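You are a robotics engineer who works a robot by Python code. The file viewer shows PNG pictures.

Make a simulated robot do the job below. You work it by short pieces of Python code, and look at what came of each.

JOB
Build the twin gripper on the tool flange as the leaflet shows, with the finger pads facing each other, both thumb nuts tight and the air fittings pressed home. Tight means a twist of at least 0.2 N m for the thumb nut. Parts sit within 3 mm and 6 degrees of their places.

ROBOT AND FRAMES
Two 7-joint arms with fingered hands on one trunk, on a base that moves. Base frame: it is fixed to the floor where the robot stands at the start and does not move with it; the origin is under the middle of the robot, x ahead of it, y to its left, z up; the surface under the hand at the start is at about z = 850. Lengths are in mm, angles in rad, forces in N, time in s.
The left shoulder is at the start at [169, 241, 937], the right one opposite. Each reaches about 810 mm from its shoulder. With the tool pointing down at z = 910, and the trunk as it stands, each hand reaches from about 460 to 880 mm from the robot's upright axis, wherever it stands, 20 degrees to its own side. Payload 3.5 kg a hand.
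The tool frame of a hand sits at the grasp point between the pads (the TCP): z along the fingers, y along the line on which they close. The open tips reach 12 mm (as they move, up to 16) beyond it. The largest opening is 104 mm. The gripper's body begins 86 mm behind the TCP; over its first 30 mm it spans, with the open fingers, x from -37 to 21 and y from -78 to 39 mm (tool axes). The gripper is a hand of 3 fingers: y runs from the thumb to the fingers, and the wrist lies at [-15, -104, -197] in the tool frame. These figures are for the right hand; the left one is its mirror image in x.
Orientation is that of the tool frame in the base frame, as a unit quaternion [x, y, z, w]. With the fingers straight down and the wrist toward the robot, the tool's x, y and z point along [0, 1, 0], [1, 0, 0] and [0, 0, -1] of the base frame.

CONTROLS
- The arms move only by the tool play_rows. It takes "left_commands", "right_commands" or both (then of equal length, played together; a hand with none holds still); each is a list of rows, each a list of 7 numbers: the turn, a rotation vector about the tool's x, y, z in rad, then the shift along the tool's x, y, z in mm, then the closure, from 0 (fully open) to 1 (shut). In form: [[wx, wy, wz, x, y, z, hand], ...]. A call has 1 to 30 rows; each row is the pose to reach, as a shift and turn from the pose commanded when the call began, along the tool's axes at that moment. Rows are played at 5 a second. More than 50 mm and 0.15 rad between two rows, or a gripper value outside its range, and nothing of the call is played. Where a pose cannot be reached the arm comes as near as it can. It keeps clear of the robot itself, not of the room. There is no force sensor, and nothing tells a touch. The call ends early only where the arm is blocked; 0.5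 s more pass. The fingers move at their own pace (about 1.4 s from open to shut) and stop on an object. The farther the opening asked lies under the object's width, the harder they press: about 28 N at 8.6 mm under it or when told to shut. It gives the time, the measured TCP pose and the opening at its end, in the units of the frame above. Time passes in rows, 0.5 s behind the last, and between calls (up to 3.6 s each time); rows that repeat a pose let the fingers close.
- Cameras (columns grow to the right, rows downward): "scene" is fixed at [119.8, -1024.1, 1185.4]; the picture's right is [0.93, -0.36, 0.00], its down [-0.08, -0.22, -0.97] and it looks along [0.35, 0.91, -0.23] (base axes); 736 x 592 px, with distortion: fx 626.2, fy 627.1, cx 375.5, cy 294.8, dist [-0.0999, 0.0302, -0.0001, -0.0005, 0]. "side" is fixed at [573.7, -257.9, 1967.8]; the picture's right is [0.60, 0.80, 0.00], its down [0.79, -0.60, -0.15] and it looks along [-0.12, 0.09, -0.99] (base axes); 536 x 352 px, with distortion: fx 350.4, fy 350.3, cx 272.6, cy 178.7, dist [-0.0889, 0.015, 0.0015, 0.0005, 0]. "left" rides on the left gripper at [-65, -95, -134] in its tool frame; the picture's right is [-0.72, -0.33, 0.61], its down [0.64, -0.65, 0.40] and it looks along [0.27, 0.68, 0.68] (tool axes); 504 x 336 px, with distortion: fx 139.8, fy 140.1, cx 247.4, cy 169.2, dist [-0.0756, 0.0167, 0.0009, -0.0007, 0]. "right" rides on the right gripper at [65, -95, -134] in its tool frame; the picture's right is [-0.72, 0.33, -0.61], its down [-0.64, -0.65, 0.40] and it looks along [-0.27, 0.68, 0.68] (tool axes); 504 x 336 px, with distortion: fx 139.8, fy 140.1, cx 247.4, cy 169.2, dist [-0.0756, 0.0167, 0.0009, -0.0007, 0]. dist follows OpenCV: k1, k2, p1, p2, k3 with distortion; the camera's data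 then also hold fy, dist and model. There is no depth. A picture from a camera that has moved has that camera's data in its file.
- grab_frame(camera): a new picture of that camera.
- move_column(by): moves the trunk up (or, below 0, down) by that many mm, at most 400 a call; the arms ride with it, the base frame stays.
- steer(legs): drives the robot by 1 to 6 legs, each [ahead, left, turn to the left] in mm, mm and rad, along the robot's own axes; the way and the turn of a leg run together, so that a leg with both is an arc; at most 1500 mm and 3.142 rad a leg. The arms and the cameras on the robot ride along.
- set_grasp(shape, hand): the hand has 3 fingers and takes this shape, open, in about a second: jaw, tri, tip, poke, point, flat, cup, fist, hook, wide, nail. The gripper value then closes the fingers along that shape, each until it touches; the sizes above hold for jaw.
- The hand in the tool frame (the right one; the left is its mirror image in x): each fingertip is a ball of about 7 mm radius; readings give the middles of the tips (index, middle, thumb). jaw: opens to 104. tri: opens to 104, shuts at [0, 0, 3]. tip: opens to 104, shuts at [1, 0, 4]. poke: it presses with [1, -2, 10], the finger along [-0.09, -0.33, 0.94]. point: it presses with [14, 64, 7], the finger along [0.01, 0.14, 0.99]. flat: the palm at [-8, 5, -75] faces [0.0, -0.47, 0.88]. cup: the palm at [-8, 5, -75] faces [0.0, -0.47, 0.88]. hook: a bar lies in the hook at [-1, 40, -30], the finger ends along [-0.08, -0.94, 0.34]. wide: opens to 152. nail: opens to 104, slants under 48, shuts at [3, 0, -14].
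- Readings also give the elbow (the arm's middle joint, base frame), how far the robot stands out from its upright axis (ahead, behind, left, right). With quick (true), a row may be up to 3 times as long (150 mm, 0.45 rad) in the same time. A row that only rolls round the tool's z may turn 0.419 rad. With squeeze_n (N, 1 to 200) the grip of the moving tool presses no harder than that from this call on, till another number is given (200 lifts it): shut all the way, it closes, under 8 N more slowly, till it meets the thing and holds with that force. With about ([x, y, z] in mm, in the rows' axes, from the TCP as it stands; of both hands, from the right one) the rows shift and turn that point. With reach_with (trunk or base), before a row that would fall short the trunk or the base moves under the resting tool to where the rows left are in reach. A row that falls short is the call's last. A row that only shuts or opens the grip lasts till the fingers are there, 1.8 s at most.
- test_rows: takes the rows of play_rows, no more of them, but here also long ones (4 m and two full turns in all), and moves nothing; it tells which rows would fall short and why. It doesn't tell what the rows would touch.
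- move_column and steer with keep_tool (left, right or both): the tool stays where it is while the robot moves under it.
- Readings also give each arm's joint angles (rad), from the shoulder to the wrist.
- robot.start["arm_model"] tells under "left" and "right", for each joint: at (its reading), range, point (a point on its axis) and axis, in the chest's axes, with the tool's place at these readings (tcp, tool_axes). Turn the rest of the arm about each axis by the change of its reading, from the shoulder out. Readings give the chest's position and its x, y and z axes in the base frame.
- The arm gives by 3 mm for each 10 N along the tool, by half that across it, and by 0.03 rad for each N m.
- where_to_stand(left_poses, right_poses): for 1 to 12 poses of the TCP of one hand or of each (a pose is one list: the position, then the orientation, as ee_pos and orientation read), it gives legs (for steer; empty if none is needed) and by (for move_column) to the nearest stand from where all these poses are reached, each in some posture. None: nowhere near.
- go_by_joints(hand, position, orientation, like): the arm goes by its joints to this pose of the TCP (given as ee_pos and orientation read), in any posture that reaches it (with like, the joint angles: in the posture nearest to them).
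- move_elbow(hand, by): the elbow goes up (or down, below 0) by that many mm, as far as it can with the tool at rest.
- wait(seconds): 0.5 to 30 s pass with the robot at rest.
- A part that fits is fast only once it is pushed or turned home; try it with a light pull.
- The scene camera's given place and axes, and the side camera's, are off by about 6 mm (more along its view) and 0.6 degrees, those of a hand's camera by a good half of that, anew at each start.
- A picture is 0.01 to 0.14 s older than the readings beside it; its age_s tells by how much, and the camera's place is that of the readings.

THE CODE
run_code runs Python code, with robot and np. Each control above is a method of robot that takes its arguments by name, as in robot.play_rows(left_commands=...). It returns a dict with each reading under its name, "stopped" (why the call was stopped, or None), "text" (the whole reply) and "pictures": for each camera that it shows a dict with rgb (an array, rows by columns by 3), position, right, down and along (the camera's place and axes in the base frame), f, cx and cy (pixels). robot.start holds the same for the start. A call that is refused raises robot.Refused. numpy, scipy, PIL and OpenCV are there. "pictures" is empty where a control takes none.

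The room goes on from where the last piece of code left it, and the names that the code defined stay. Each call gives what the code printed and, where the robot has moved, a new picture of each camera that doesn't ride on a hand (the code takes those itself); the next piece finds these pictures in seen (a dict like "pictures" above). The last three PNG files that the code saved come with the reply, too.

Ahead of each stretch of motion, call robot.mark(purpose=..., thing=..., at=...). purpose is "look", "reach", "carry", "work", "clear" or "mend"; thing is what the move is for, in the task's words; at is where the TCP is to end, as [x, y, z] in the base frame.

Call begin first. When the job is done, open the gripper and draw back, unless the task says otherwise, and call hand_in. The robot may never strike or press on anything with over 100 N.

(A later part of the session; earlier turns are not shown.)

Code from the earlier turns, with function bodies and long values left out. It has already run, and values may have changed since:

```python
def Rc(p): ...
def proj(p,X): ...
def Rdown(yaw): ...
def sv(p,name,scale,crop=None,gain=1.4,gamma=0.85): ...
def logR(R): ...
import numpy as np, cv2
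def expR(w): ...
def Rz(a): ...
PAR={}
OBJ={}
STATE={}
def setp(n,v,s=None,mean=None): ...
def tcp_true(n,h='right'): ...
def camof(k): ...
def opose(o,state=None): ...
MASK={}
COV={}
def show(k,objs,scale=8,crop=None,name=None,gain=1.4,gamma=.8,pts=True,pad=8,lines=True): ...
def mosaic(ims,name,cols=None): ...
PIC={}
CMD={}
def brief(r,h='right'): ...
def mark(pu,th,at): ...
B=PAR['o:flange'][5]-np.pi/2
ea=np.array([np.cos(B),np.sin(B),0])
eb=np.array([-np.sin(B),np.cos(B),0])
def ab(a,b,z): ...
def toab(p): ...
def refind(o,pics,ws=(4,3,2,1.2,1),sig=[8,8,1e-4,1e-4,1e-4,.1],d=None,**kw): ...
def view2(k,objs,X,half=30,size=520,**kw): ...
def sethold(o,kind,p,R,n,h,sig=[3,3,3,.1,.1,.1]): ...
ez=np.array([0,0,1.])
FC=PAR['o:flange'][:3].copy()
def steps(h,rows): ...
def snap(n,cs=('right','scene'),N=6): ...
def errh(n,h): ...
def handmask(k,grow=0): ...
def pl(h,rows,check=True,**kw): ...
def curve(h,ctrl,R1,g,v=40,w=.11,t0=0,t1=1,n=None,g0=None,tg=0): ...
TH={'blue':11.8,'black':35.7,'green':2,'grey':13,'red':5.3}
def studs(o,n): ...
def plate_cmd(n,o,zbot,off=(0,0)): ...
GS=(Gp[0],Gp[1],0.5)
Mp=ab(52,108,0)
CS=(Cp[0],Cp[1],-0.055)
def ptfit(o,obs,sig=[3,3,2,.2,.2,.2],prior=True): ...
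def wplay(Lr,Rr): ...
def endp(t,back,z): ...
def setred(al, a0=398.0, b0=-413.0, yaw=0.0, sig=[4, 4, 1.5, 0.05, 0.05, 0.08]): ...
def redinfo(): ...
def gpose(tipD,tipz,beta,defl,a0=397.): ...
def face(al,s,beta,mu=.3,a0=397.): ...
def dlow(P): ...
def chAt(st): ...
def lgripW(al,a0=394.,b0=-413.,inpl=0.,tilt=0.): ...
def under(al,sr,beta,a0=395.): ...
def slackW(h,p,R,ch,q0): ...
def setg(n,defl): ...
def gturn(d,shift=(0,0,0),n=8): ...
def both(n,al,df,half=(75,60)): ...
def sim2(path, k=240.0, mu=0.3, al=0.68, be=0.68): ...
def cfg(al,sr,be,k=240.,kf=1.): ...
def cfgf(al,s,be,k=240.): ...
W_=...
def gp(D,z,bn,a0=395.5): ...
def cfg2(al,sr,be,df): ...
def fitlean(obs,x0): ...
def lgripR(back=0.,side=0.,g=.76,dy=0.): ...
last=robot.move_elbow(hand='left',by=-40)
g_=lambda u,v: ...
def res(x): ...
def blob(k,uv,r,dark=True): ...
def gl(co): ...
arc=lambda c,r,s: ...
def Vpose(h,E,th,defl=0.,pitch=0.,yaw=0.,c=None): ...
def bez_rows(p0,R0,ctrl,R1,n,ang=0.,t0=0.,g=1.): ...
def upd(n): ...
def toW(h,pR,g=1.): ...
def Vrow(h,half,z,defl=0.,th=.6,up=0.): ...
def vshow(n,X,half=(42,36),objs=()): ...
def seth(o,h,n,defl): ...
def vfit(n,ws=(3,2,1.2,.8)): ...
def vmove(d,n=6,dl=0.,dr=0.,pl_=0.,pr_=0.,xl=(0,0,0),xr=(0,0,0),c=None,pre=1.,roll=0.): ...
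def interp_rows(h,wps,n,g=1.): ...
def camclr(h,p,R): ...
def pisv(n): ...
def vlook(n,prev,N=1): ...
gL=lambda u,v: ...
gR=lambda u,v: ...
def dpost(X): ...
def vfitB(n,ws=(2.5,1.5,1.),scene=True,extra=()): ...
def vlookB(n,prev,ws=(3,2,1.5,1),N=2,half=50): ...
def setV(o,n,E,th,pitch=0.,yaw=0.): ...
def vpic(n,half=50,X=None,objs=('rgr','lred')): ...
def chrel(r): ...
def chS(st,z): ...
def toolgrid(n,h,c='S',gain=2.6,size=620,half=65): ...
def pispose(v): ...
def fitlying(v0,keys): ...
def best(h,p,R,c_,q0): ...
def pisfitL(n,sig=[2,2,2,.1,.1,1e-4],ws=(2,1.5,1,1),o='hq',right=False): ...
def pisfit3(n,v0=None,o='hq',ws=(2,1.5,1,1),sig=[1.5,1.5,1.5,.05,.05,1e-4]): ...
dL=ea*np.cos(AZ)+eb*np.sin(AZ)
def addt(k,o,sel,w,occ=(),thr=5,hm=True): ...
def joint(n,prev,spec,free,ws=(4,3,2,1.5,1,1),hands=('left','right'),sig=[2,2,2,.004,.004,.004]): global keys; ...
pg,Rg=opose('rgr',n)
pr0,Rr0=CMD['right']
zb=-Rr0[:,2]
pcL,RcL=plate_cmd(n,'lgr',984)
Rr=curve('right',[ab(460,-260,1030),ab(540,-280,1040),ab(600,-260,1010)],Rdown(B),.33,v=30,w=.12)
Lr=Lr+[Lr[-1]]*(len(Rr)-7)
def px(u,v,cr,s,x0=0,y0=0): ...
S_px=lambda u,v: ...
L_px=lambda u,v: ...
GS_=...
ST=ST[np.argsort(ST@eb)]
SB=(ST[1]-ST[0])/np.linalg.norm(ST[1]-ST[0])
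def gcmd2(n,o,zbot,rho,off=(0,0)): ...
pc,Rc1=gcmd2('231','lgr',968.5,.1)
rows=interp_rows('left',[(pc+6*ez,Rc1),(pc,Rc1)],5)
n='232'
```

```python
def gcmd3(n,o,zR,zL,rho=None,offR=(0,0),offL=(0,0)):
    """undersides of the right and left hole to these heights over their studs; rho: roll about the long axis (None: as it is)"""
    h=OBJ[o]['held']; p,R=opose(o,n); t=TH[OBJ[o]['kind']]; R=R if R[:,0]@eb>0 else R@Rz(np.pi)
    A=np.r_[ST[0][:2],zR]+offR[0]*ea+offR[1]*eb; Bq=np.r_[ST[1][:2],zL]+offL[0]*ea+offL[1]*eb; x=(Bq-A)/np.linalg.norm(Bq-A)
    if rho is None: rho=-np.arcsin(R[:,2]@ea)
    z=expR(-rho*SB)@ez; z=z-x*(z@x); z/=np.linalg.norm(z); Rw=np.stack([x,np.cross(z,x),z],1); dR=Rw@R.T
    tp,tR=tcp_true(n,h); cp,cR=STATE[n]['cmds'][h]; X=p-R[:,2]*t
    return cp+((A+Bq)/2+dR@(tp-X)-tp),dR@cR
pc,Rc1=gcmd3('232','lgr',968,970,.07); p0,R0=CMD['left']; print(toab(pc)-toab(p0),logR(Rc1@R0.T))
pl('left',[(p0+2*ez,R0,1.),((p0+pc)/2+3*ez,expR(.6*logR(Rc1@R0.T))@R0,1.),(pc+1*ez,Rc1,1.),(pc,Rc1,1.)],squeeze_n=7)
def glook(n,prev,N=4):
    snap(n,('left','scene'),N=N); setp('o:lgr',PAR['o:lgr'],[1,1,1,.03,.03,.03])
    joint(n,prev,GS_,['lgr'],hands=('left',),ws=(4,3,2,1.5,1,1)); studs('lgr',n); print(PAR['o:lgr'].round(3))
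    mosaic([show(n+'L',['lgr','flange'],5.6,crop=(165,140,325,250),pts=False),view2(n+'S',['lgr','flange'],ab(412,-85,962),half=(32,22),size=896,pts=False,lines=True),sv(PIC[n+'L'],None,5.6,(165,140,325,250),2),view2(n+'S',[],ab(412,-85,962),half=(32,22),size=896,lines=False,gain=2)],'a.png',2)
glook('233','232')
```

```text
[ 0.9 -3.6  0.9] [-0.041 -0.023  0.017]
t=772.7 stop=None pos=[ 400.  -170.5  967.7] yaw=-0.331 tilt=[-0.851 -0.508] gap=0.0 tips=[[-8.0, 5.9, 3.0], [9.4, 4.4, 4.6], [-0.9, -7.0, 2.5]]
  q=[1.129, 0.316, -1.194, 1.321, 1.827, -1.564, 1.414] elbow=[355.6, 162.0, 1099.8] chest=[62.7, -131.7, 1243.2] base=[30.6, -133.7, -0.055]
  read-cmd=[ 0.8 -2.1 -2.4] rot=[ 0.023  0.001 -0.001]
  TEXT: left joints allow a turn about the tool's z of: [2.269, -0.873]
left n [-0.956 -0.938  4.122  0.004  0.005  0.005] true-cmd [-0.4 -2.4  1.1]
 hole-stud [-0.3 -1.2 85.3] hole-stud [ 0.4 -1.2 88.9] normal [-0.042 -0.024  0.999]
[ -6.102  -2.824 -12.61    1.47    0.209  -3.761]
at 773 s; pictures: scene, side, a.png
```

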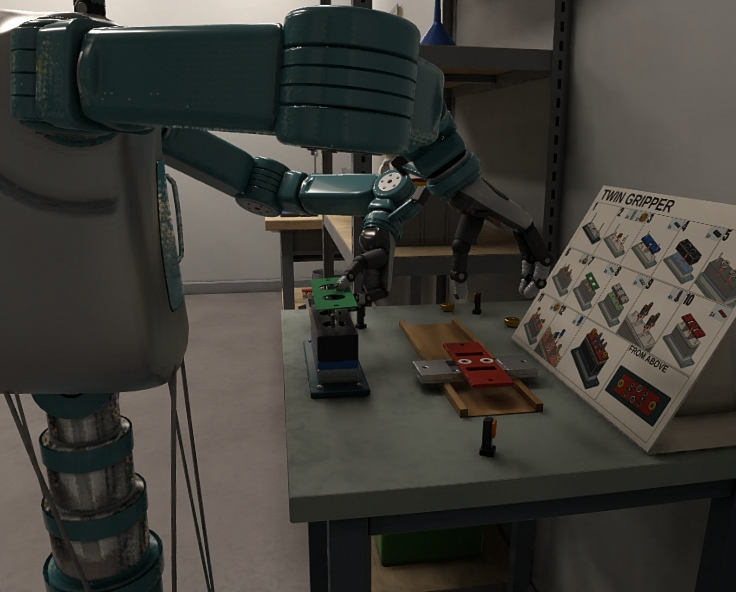

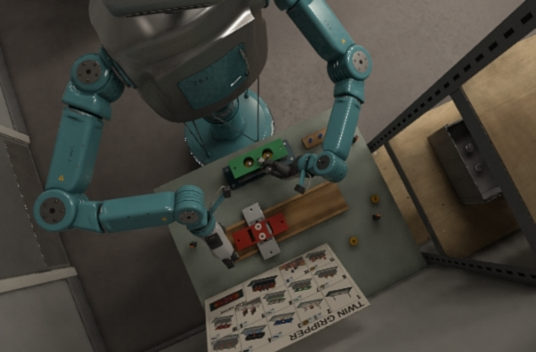

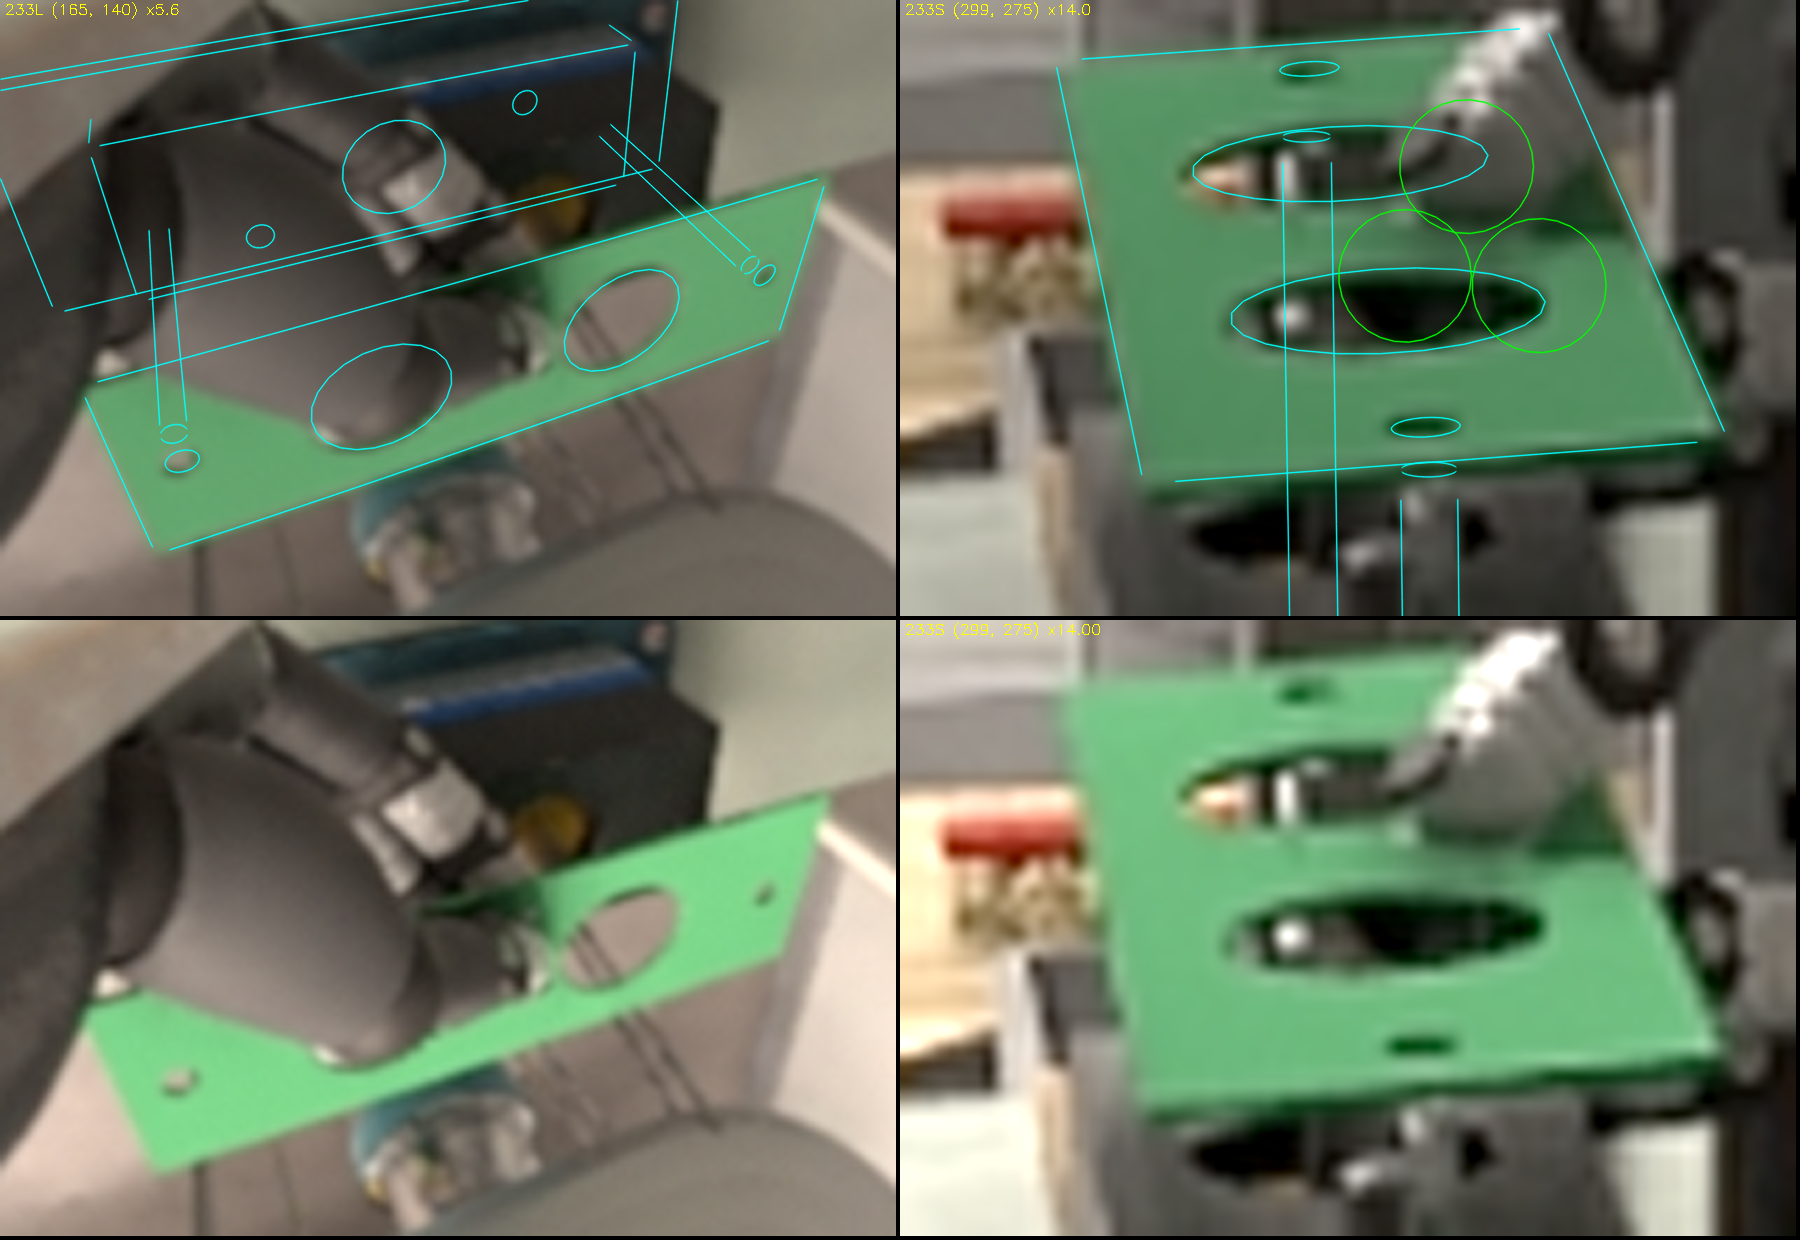

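```python
pa,Ra=gcmd3('233','lgr',967,970.5,None,offR=(.3,0),offL=(.1,0)); pb,Rb=gcmd3('233','lgr',961.5,966.5,None,offR=(.3,0),offL=(.1,0))
mark('work','green gasket onto the studs',pb)
pl('left',[(pa,Ra,1.),(pa,Ra,1.),((2*pa+pb)/3,Ra,1.),((pa+2*pb)/3,Rb,1.),(pb,Rb,1.)])
glook('234','233')
```

```text
t=773.9 stop=None pos=[ 400.8 -169.9  963.5] yaw=-0.278 tilt=[-0.844 -0.517] gap=0.0 tips=[[-8.0, 5.9, 3.0], [8.5, 3.9, 4.4], [-0.9, -7.0, 2.5]]
  q=[1.124, 0.319, -1.197, 1.321, 1.817, -1.555, 1.417] elbow=[355.6, 167.0, 1096.0] chest=[62.7, -131.7, 1243.2] base=[30.6, -133.7, -0.055]
  read-cmd=[ 1.2 -2.7 -1.3] rot=[0.022 0.    0.004]
  TEXT: left joints allow a turn about the tool's z of: [2.269, -0.873]
left n [-1.504 -0.5    3.7    0.001  0.008  0.004] true-cmd [-0.2 -2.4  1.5]
 hole-stud [ 1.2  0.4 79.9] hole-stud [-1.2  0.3 83.6] normal [-0.06  -0.026  0.998]
[ -6.659  -2.356 -12.771   1.484   0.186  -3.764]
at 774 s; pictures: scene, side, a.png
```

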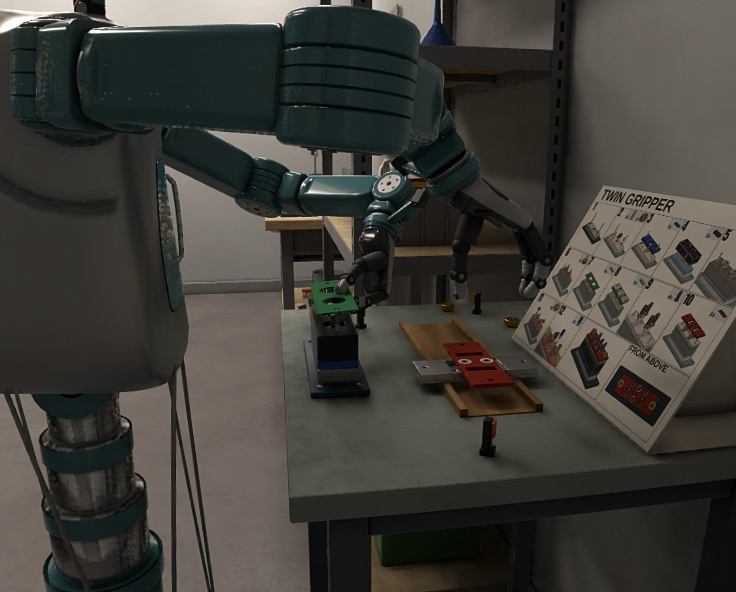

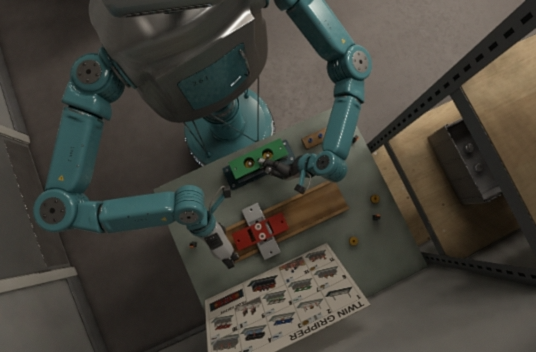

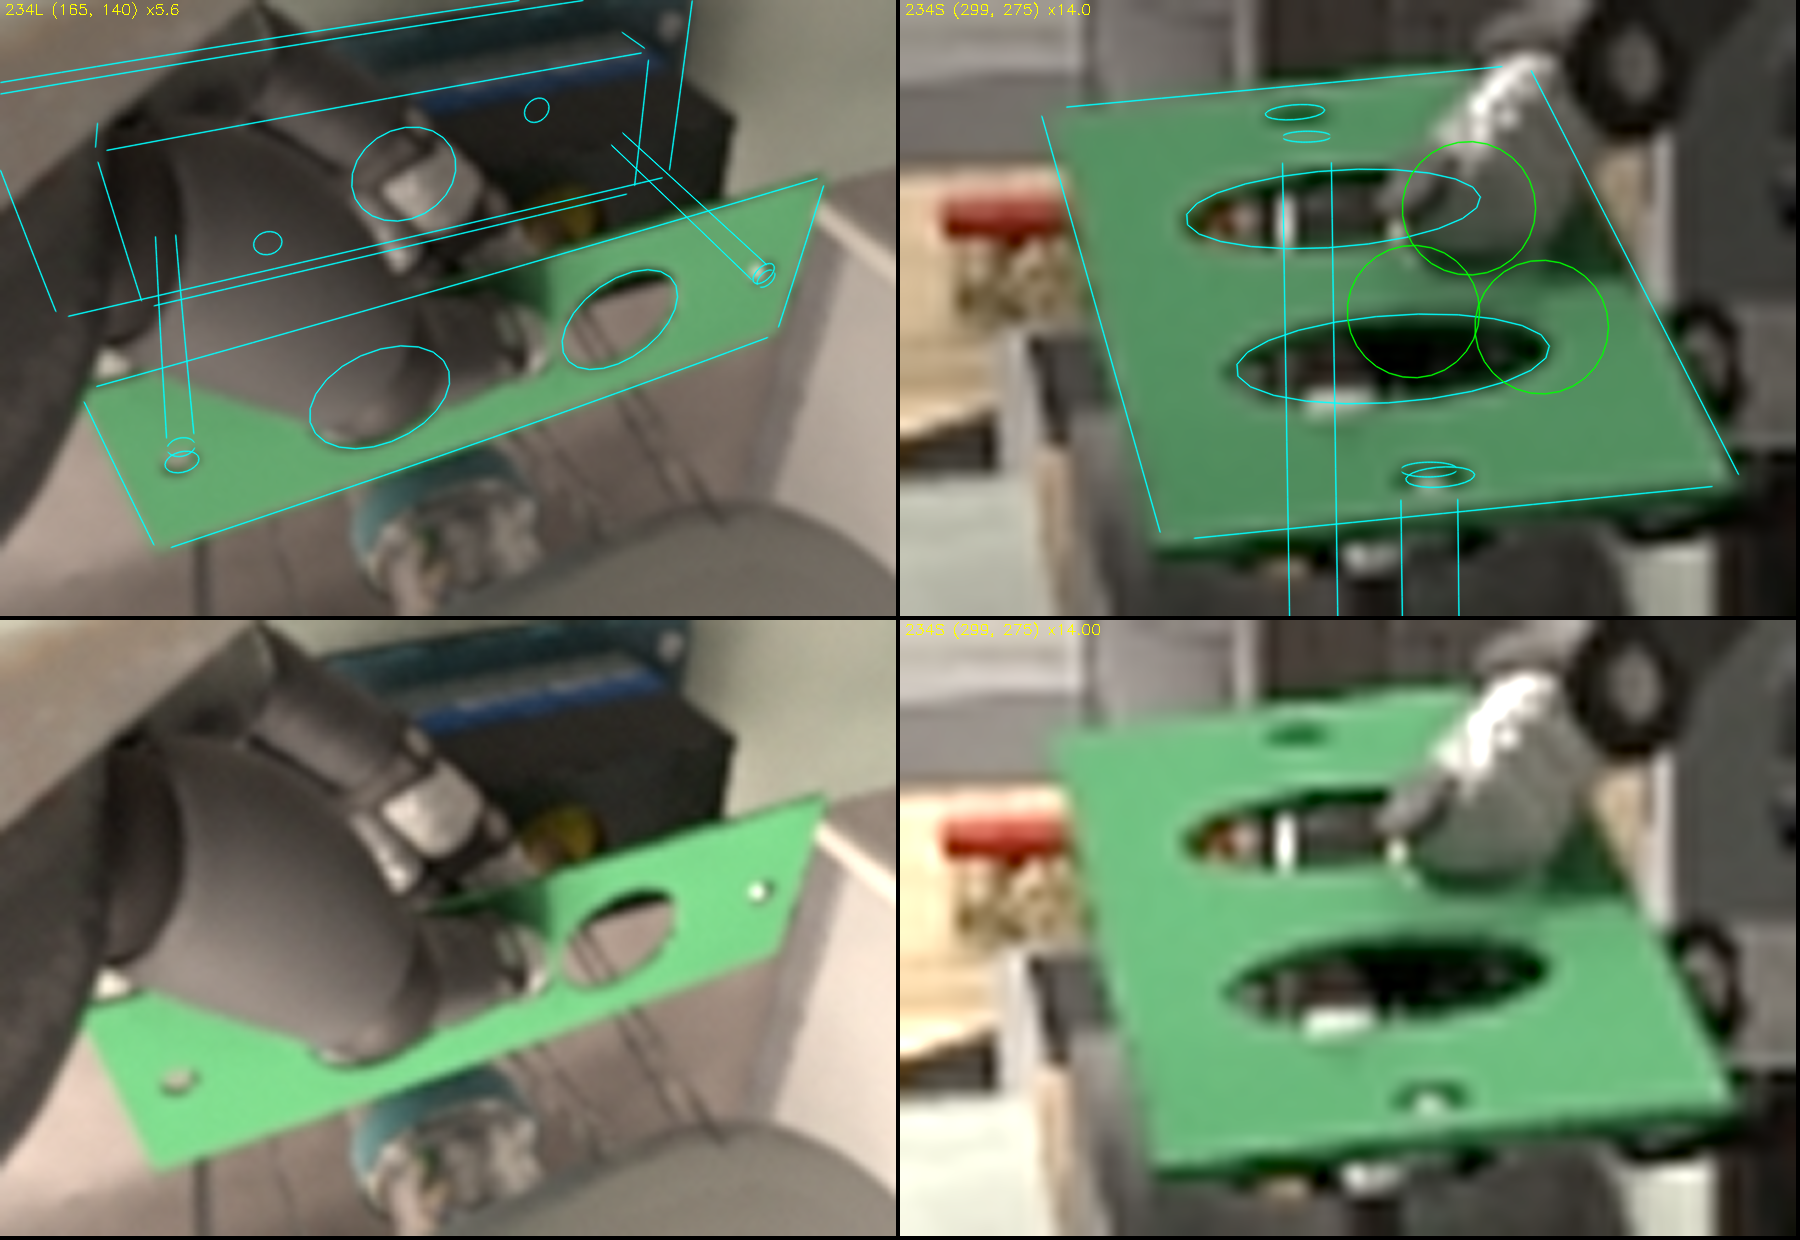

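```python
pa,Ra=gcmd3('234','lgr',961.5,965.5,.08,offR=(.9,.3),offL=(0,.3)); pb,Rb=gcmd3('234','lgr',957.5,959,.13,offR=(.9,.3),offL=(0,.3))
W=lambda t:(pa+(pb-pa)*t,expR(t*logR(Rb@Ra.T))@Ra,1.)
pl('left',[W(0),W(0),W(.25),W(.5),W(.75),W(1)])
glook('235','234')
```

```text
t=775.4 stop=None pos=[ 400.1 -169.7  959.7] yaw=-0.316 tilt=[-0.842 -0.509] gap=0.0 tips=[[-8.0, 5.9, 3.0], [8.5, 3.9, 4.4], [-0.9, -7.0, 2.5]]
  q=[1.114, 0.337, -1.196, 1.363, 1.78, -1.518, 1.389] elbow=[355.1, 167.8, 1097.3] chest=[62.7, -131.7, 1243.2] base=[30.6, -133.7, -0.055]
  read-cmd=[ 0.3 -2.3 -0.3] rot=[0.025 0.004 0.002]
  TEXT: left joints allow a turn about the tool's z of: [2.269, -1.047]
left n [-0.967 -1.141  2.907  0.005  0.007  0.004] true-cmd [-0.6 -3.2  1.8]
 hole-stud [ 0.2 -0.5 74.6] hole-stud [ 0.3 -0.6 78.4] normal [-0.126 -0.026  0.992]
[ -6.56   -2.464 -12.741   1.488   0.196  -3.763]
at 775 s; pictures: scene, side, a.png
```

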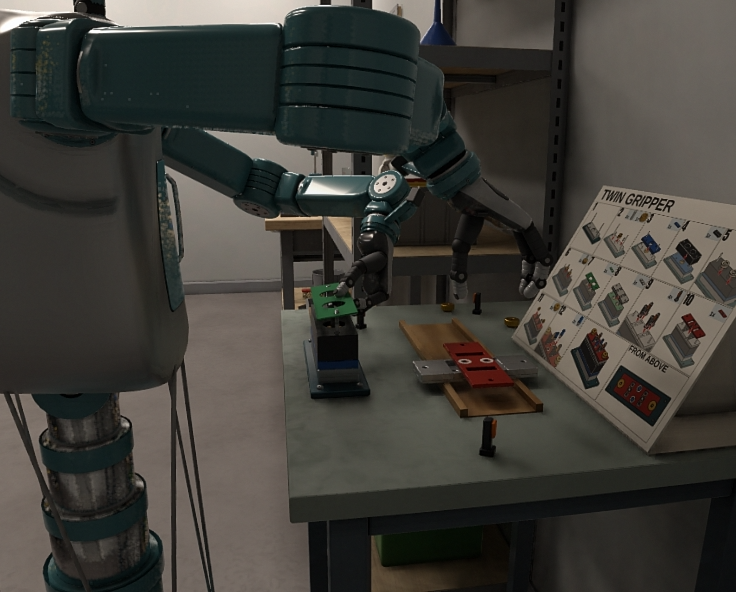

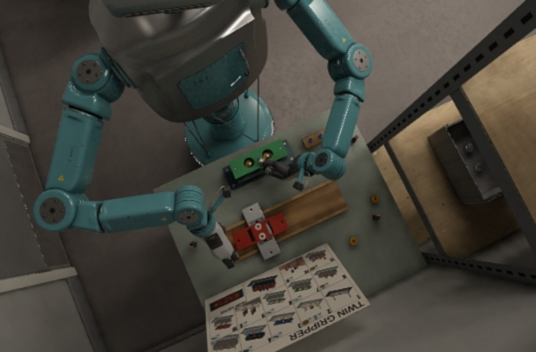

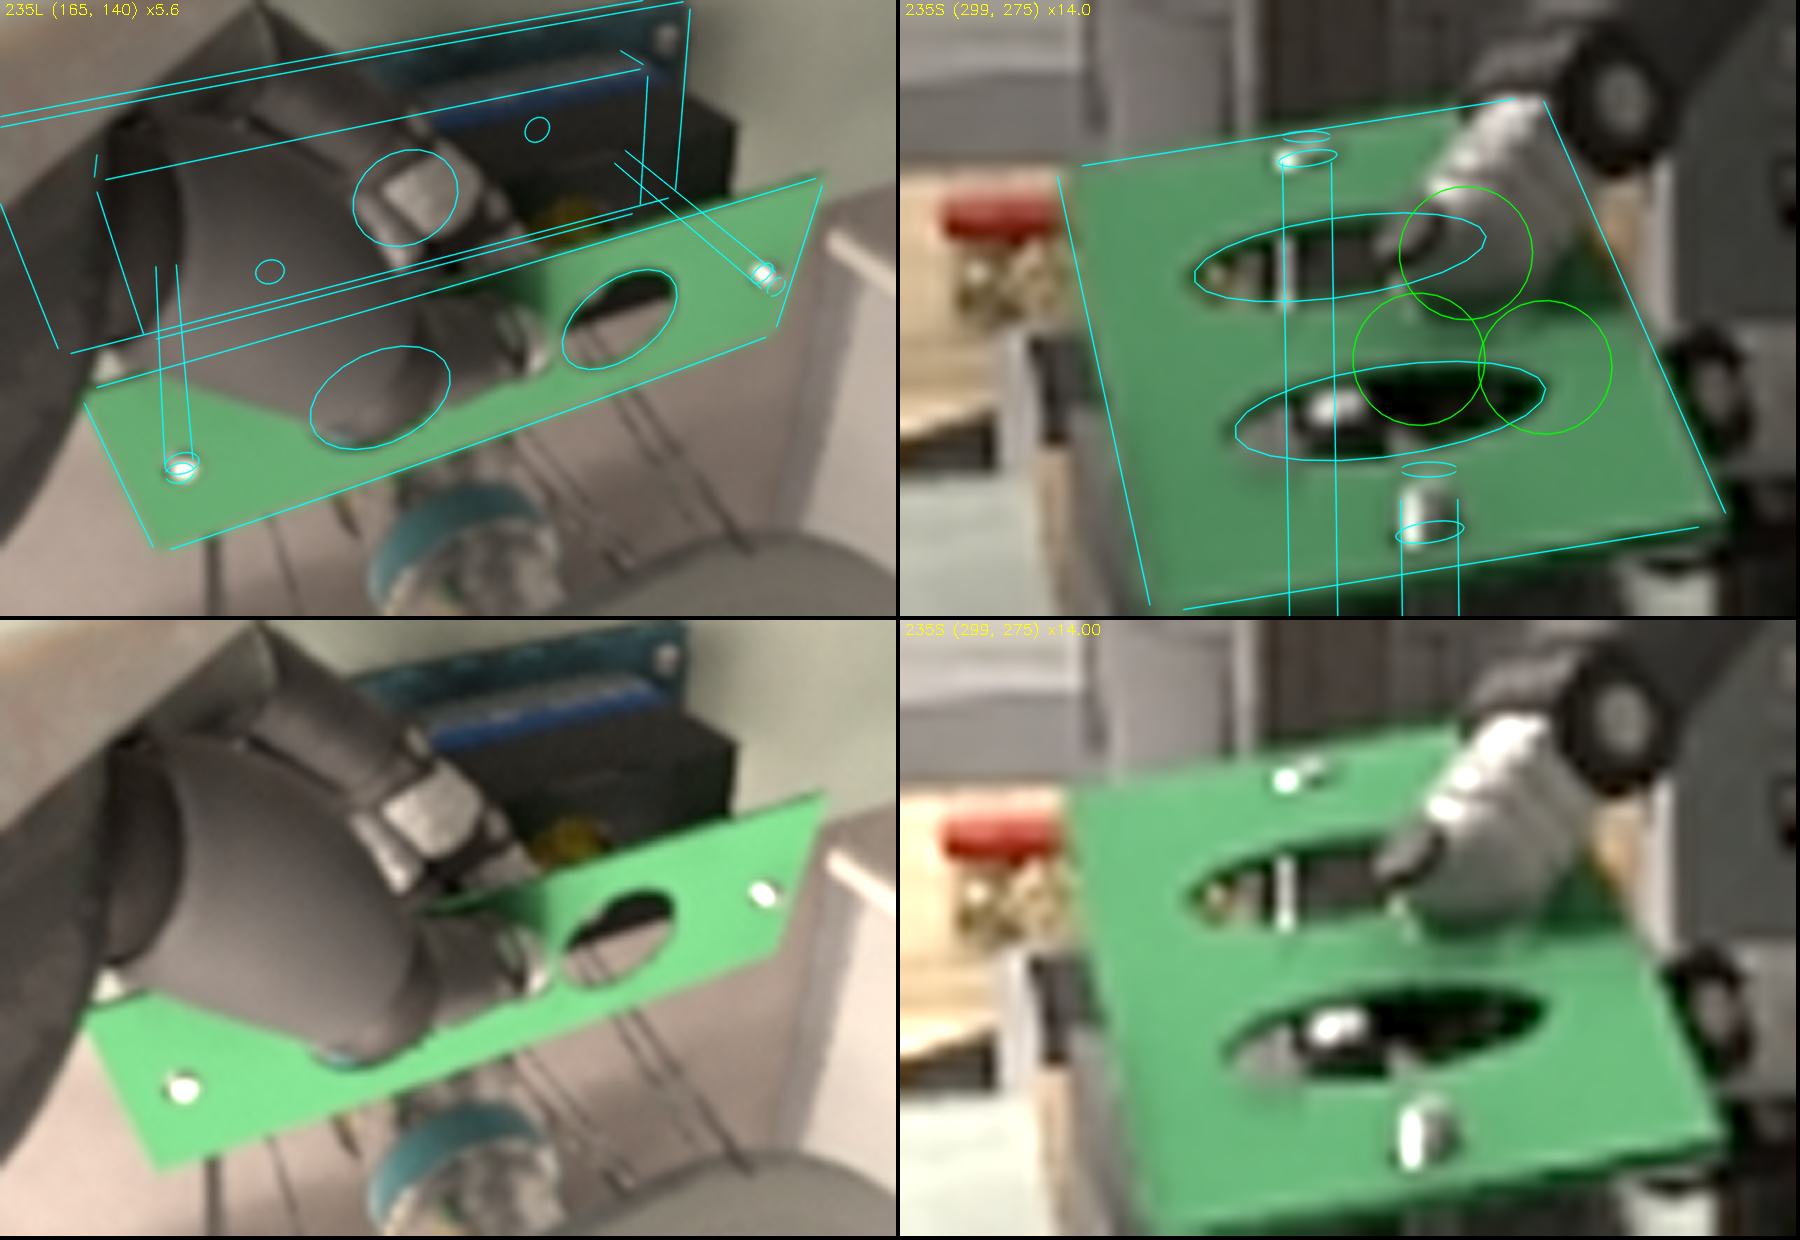

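```python
pa,Ra=CMD['left']; pb,Rb=gcmd3('235','lgr',951.5,952.5,.27,offR=(.2,-.3),offL=(.2,-.3))
W=lambda t:(pa+(pb-pa)*t,expR(t*logR(Rb@Ra.T))@Ra,1.)
pl('left',[W(.25),W(.5),W(.75),W(1)])
out=-dL
rows=[(pb+1*ez,Rb,.88),(pb+1*ez+3*out,Rb,.86),(pb+1*ez+10*out,Rb,.86),(pb+0*ez+18*out,Rb,.86),(pb-1*ez+27*out,Rb,.86),(pb-2*ez+36*out,Rb,.86),(pb-2*ez+46*out,Rb,.86),(pb+3*ez+58*out,Rb,.86)]
mark('clear','green gasket',rows[-1][0])
pl('left',rows)
snap('236',('left','scene','side'),N=4); n='236'
setp('n:236:left',PAR['n:235:left'])
setp('o:green',np.r_[FC[:2],931.6,0,0,PAR['o:flange'][5]],[1,1,2,.03,.03,.02])
mosaic([show(n+'L',['green','flange'],5.6,crop=(185,120,345,230),pts=False),view2(n+'S',['green'],ab(412,-85,940),half=(36,25),size=896,pts=False,lines=True),sv(PIC[n+'L'],None,5.6,(185,120,345,230),2),view2(n+'S',[],ab(412,-85,940),half=(36,25),size=896,lines=False,gain=2)],'a.png',2)
```

```text
t=776.6 stop=None pos=[ 399.7 -169.5  954.5] yaw=-0.339 tilt=[-0.811 -0.52 ] gap=0.0 tips=[[-8.0, 5.9, 3.0], [9.3, 3.3, 4.2], [-1.2, -7.6, 2.6]]
  q=[1.105, 0.401, -1.211, 1.496, 1.712, -1.401, 1.368] elbow=[347.9, 187.9, 1096.4] chest=[62.6, -131.6, 1242.7] base=[30.6, -133.7, -0.055]
  read-cmd=[ 0.5 -2.5 -0.7] rot=[ 0.018 -0.001  0.005]
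  TEXT: left joints allow a turn about the tool's z of: [2.094, -1.222]
t=779.5 stop=None pos=[ 449.5 -139.9  956.3] yaw=-0.337 tilt=[-0.813 -0.518] gap=14.3 tips=[[-7.8, 13.8, 3.6], [9.0, 14.8, 4.0], [0.0, -15.7, 2.7]]
  q=[1.157, 0.372, -1.175, 1.257, 1.759, -1.501, 1.189] elbow=[357.9, 180.6, 1106.0] chest=[62.6, -131.7, 1242.7] base=[30.6, -133.7, -0.055]
  read-cmd=[ 0.2 -2.1 -1.9] rot=[0.021 0.005 0.004]
  TEXT: left joints allow a turn about the tool's z of: [1.745, -0.873]
at 780 s; pictures: scene, side, a.png
```

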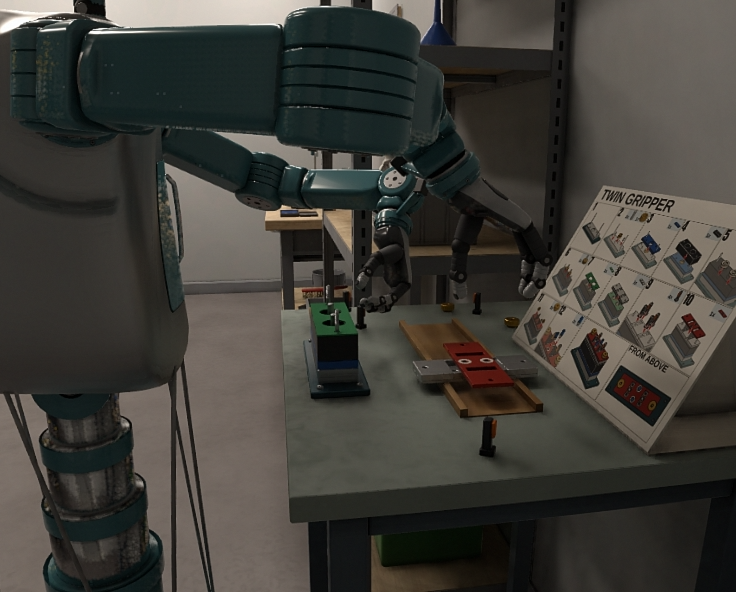

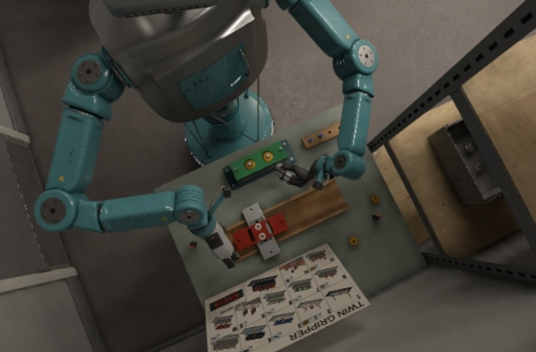

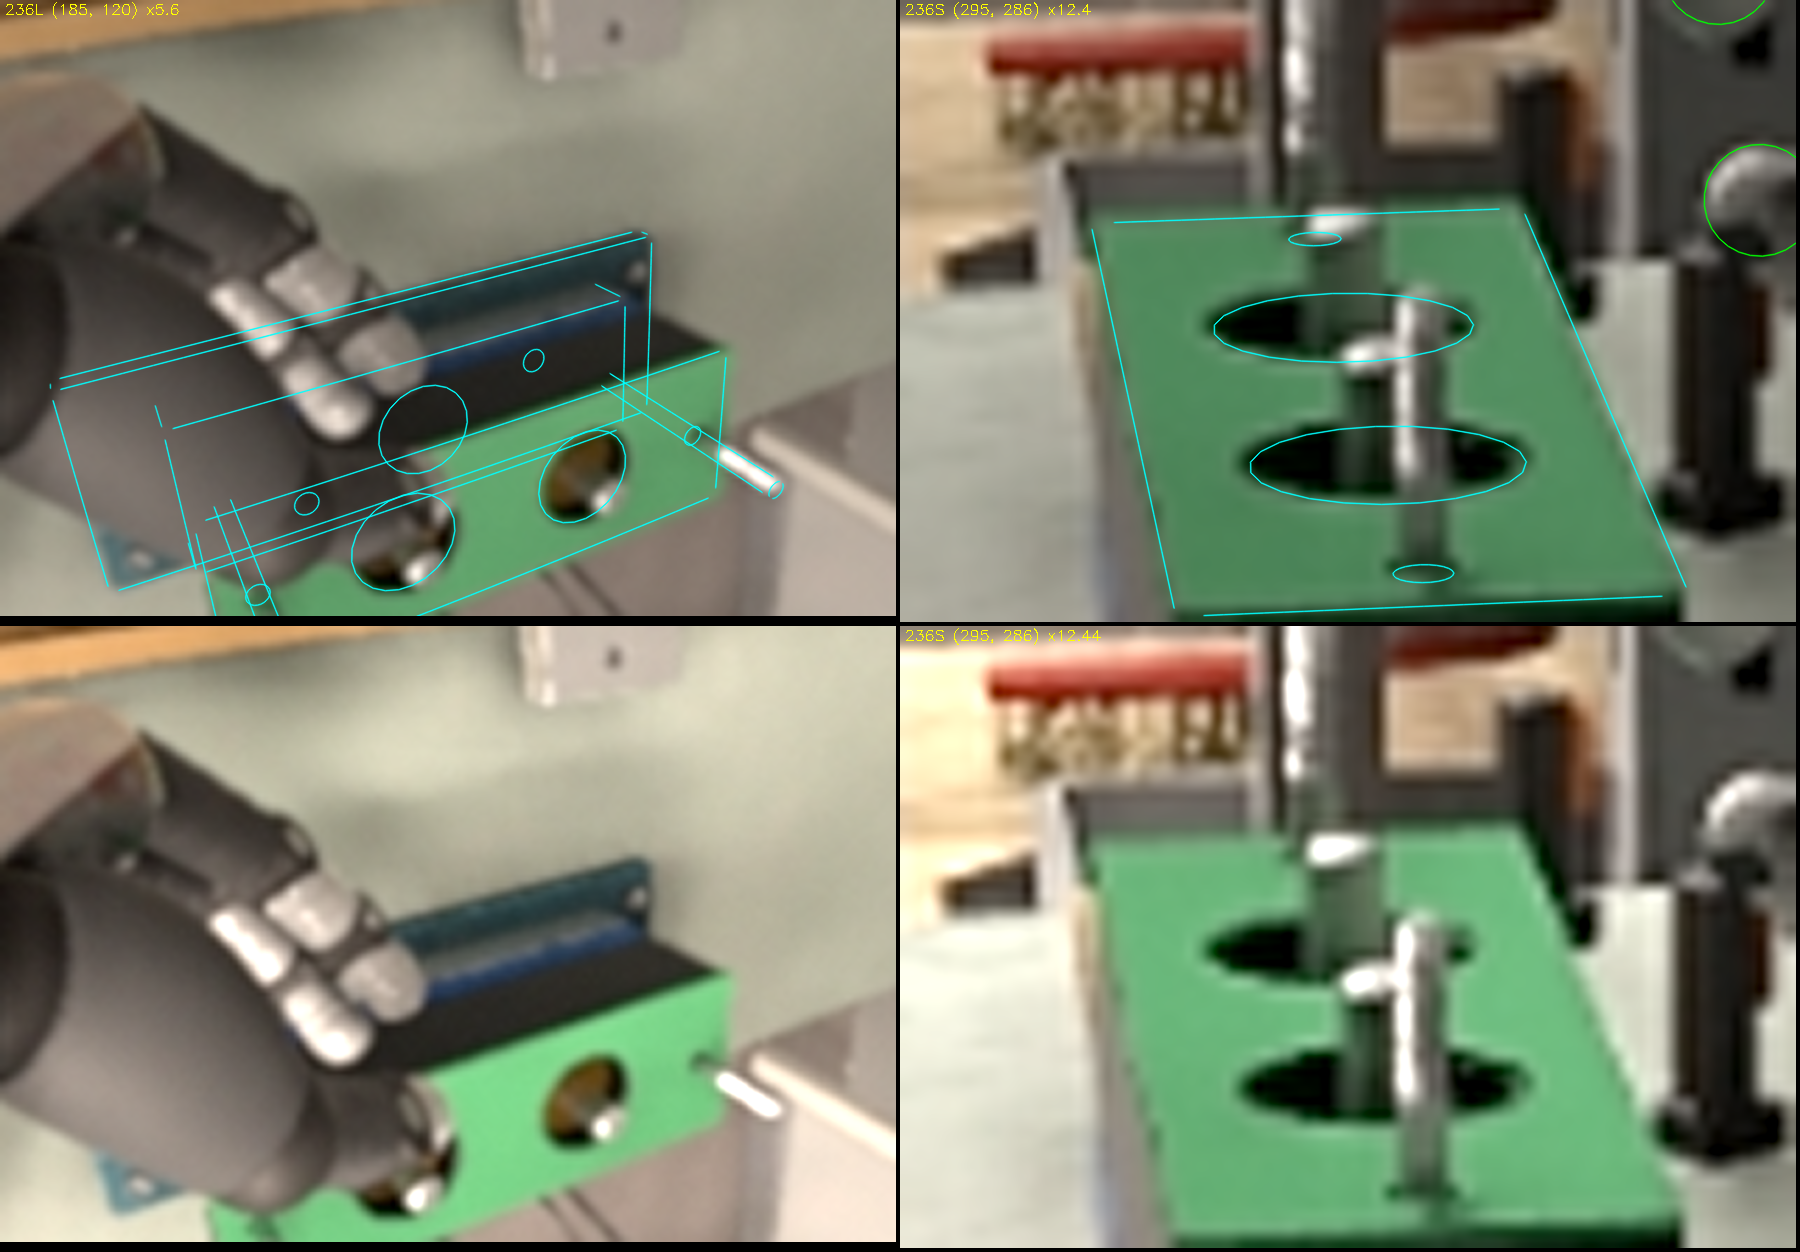

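```python
n='236'; refind('green',['236S'],sig=[1,1,2,1e-4,1e-4,.02],ws=(1.5,1,1),sel='t|c')
for o in ('f1','f2','f3','f4','nutL','nutR','fitL','fitR','holder'): print(o,toab(PAR['o:'+o][:3]).round(1),(PAR['o:'+o][5]-B).round(2),COV.get('o:'+o,np.zeros(6)).round(2))
print(CS,GS,Mp)
snap('237',('right','left','scene','side'),N=6)
mosaic([sv(PIC['237R'],None,3.7,(0,0,504,200),1.3)],'a.png')
mosaic([sv(PIC['237S'],None,6,(505,180,736,400),1.5)],'b.png')
```

```text
green [ 384.287 -171.349  932.37     0.       0.       1.357] [411.9 -85.7 932.4] [0.3  0.88 0.27 0.   0.   0.  ]
f1 [482.6 110.2 894.6] 0.56 [0. 0. 0. 0. 0. 0.]
f2 [468.8 230.  894.6] 0.21 [0. 0. 0. 0. 0. 0.]
f3 [721.8 172.5 894.6] 2.51 [0. 0. 0. 0. 0. 0.]
f4 [ 554.3 -378.7  894.6] -0.34 [0. 0. 0. 0. 0. 0.]
nutL [668.3 204.2 866.6] 0.21 [0.07 0.13 0.36 0.   0.   0.  ]
nutR [758.9  80.1 866.7] 0.21 [0.15 0.18 0.24 0.   0.   0.  ]
fitL [412.  132.  886.7] 0.21 [0.25 0.23 0.47 0.   0.   0.  ]
fitR [412.2  96.1 886.6] 0.21 [0.24 0.22 0.46 0.   0.   0.  ]
holder [411.8 149.7 866.8] 1.57 [0.24 0.22 0.46 0.   0.   0.  ]
(np.float64(31.62588951149642), np.float64(-134.40689384330932), -0.055) (np.float64(130.96926020021266), np.float64(319.44804410515496), 0.5) [73.789 94.463  0.   ]
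at 780 s; pictures: a.png, b.png
```

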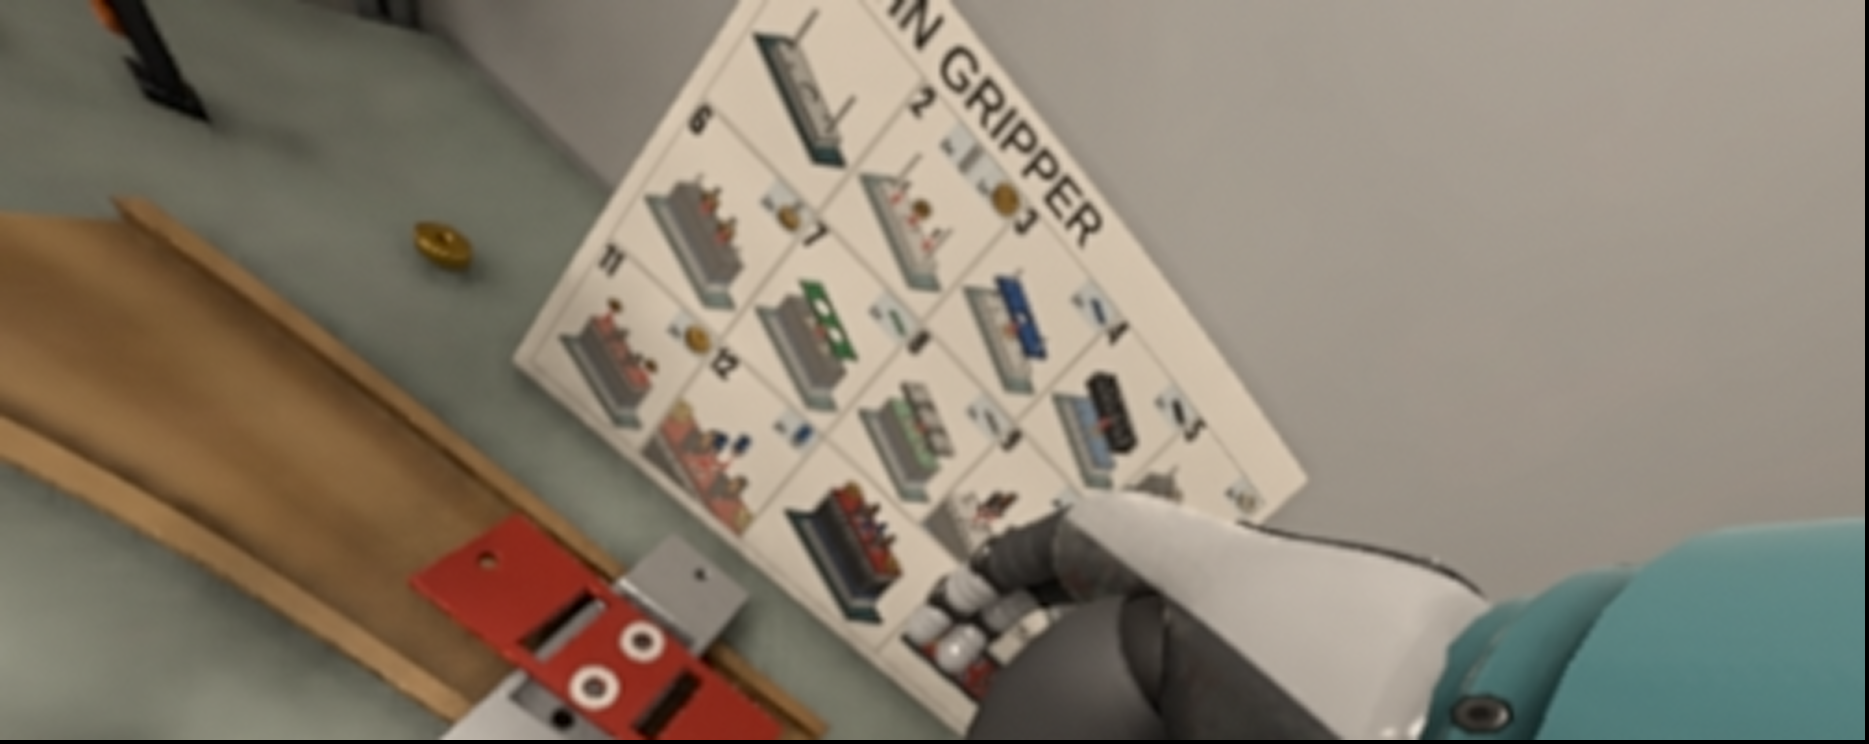

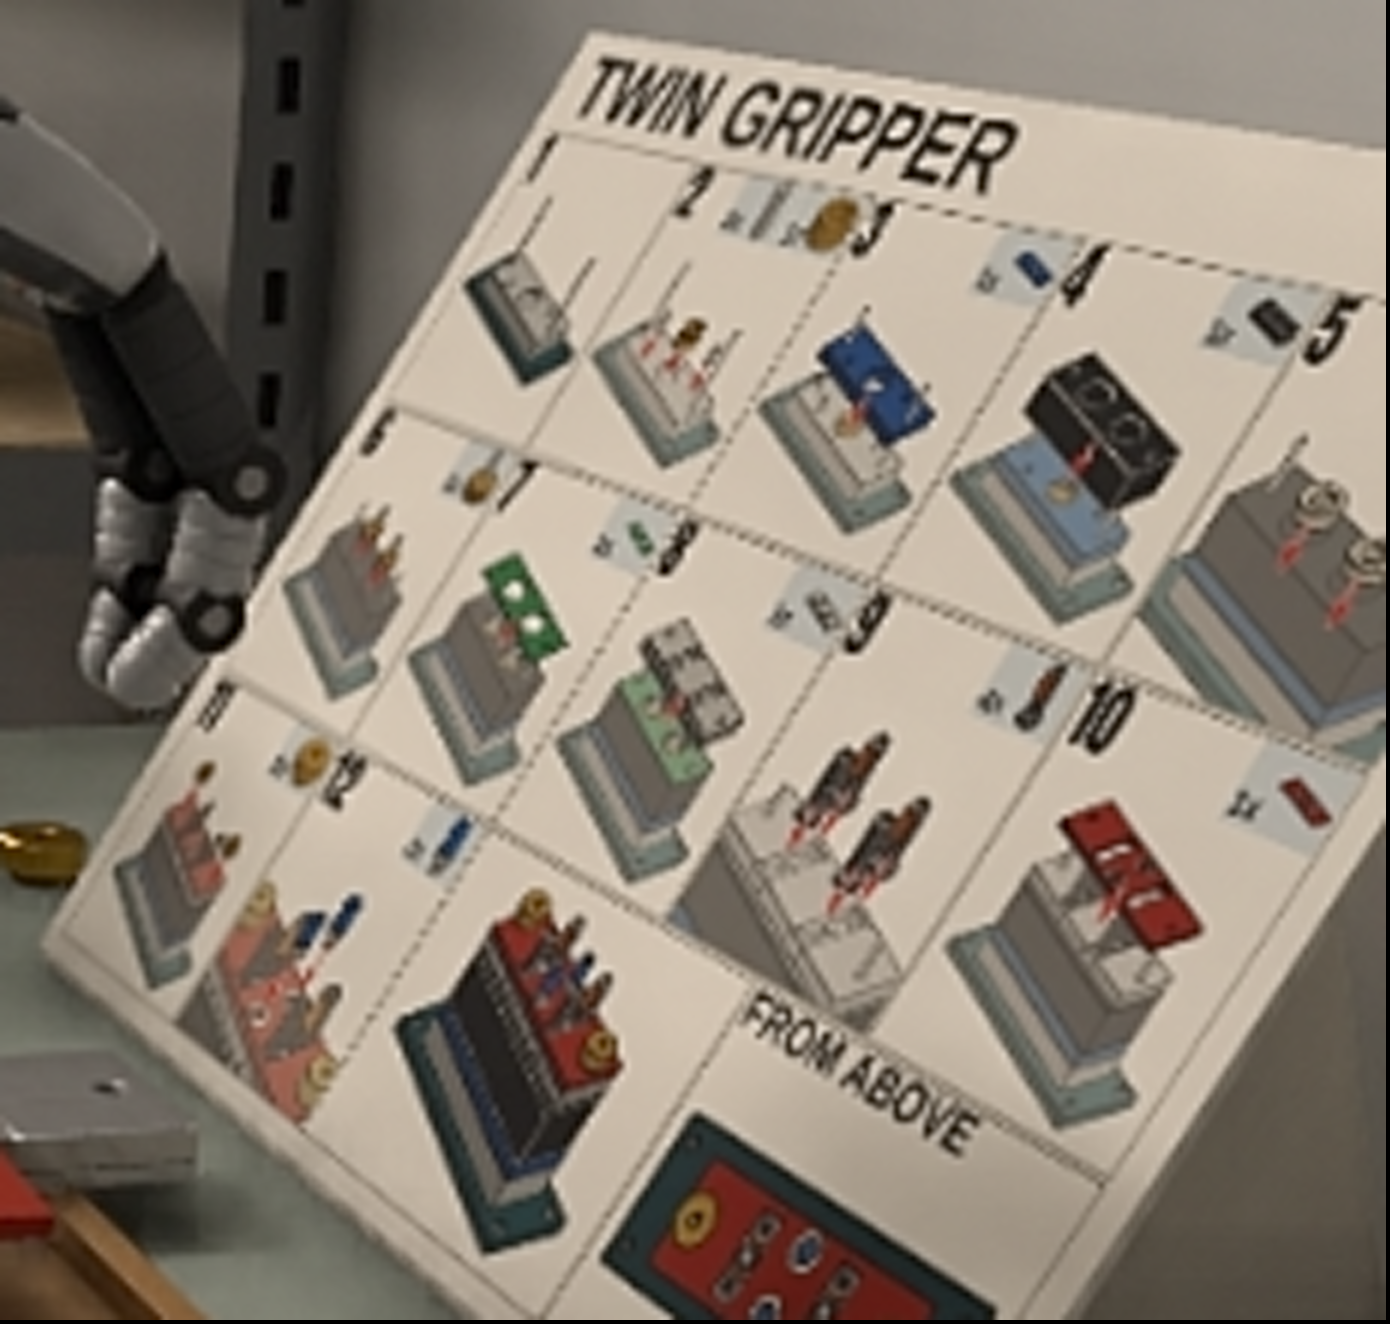

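```python
def bestviews(o,nmax=6,minn=80):
    X=PAR['o:'+o][:3]-20*ez; out=[]
    for k in PIC:
        if k[-1] not in 'LR' or not k[:-1].isdigit() or int(k[:-1])<minn: continue
        h=PIC[k]['cam']; key='n:%s:%s'%(PIC[k]['state'],h)
        if key not in COV: continue
        cam=camof(k); c=Rc(cam)@(X-cam['position'])
        if c[2]<20: continue
        uv=proj(cam,X)[0]
        if not(8<uv[0]<496 and 8<uv[1]<328) or np.hypot(*c[:2])/c[2]>2.4: continue
        handmask(k)
        if MASK[k][int(uv[1]),int(uv[0])]: continue
        d=np.linalg.norm(c); out.append((round(float(d*(c[2]/d)**1.2)),round(float(d)),k))
    return sorted(out)[:nmax]
BV={o:bestviews(o,7) for o in ('f1','f2','f3','f4')}; print(BV)
def fviews(o,ks,size=260,objs=True):
    ims=[]
    for k in ks:
        X=PAR['o:'+o][:3]-20*ez; u=proj(camof(k),[X-22*ez,X+22*ez,X+15*ea,X+15*eb,X]); hh=max(9,int(np.abs(u-u[4]).max()*1.5)); ims.append(view2(k,[o] if objs else [],X,half=hh,size=size,gain=2.4,pts=False))
    return ims
ims=[]
for o in BV: ims+=fviews(o,[b[2] for b in BV[o][:6]]+['237S'])
mosaic(ims,'a.png',7)
```

```text
{'f1': [(110, 157, '98L'), (111, 256, '218L'), (127, 180, '99L'), (130, 236, '122R'), (131, 185, '97L'), (176, 270, '109R'), (182, 299, '119R')], 'f2': [(150, 309, '122R'), (153, 283, '119L'), (154, 283, '117L'), (154, 283, '118L'), (154, 283, '120L'), (155, 286, '105L'), (156, 287, '106L')], 'f3': [(72, 147, '129R'), (122, 133, '123R'), (126, 222, '98L'), (131, 191, '128R'), (144, 238, '99L'), (147, 239, '97L'), (184, 321, '144R')], 'f4': [(55, 133, '150R'), (62, 128, '151R'), (70, 160, '149R'), (81, 150, '136R'), (149, 342, '226L'), (153, 184, '221L'), (156, 350, '225L')]}
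at 780 s; pictures: a.png
```

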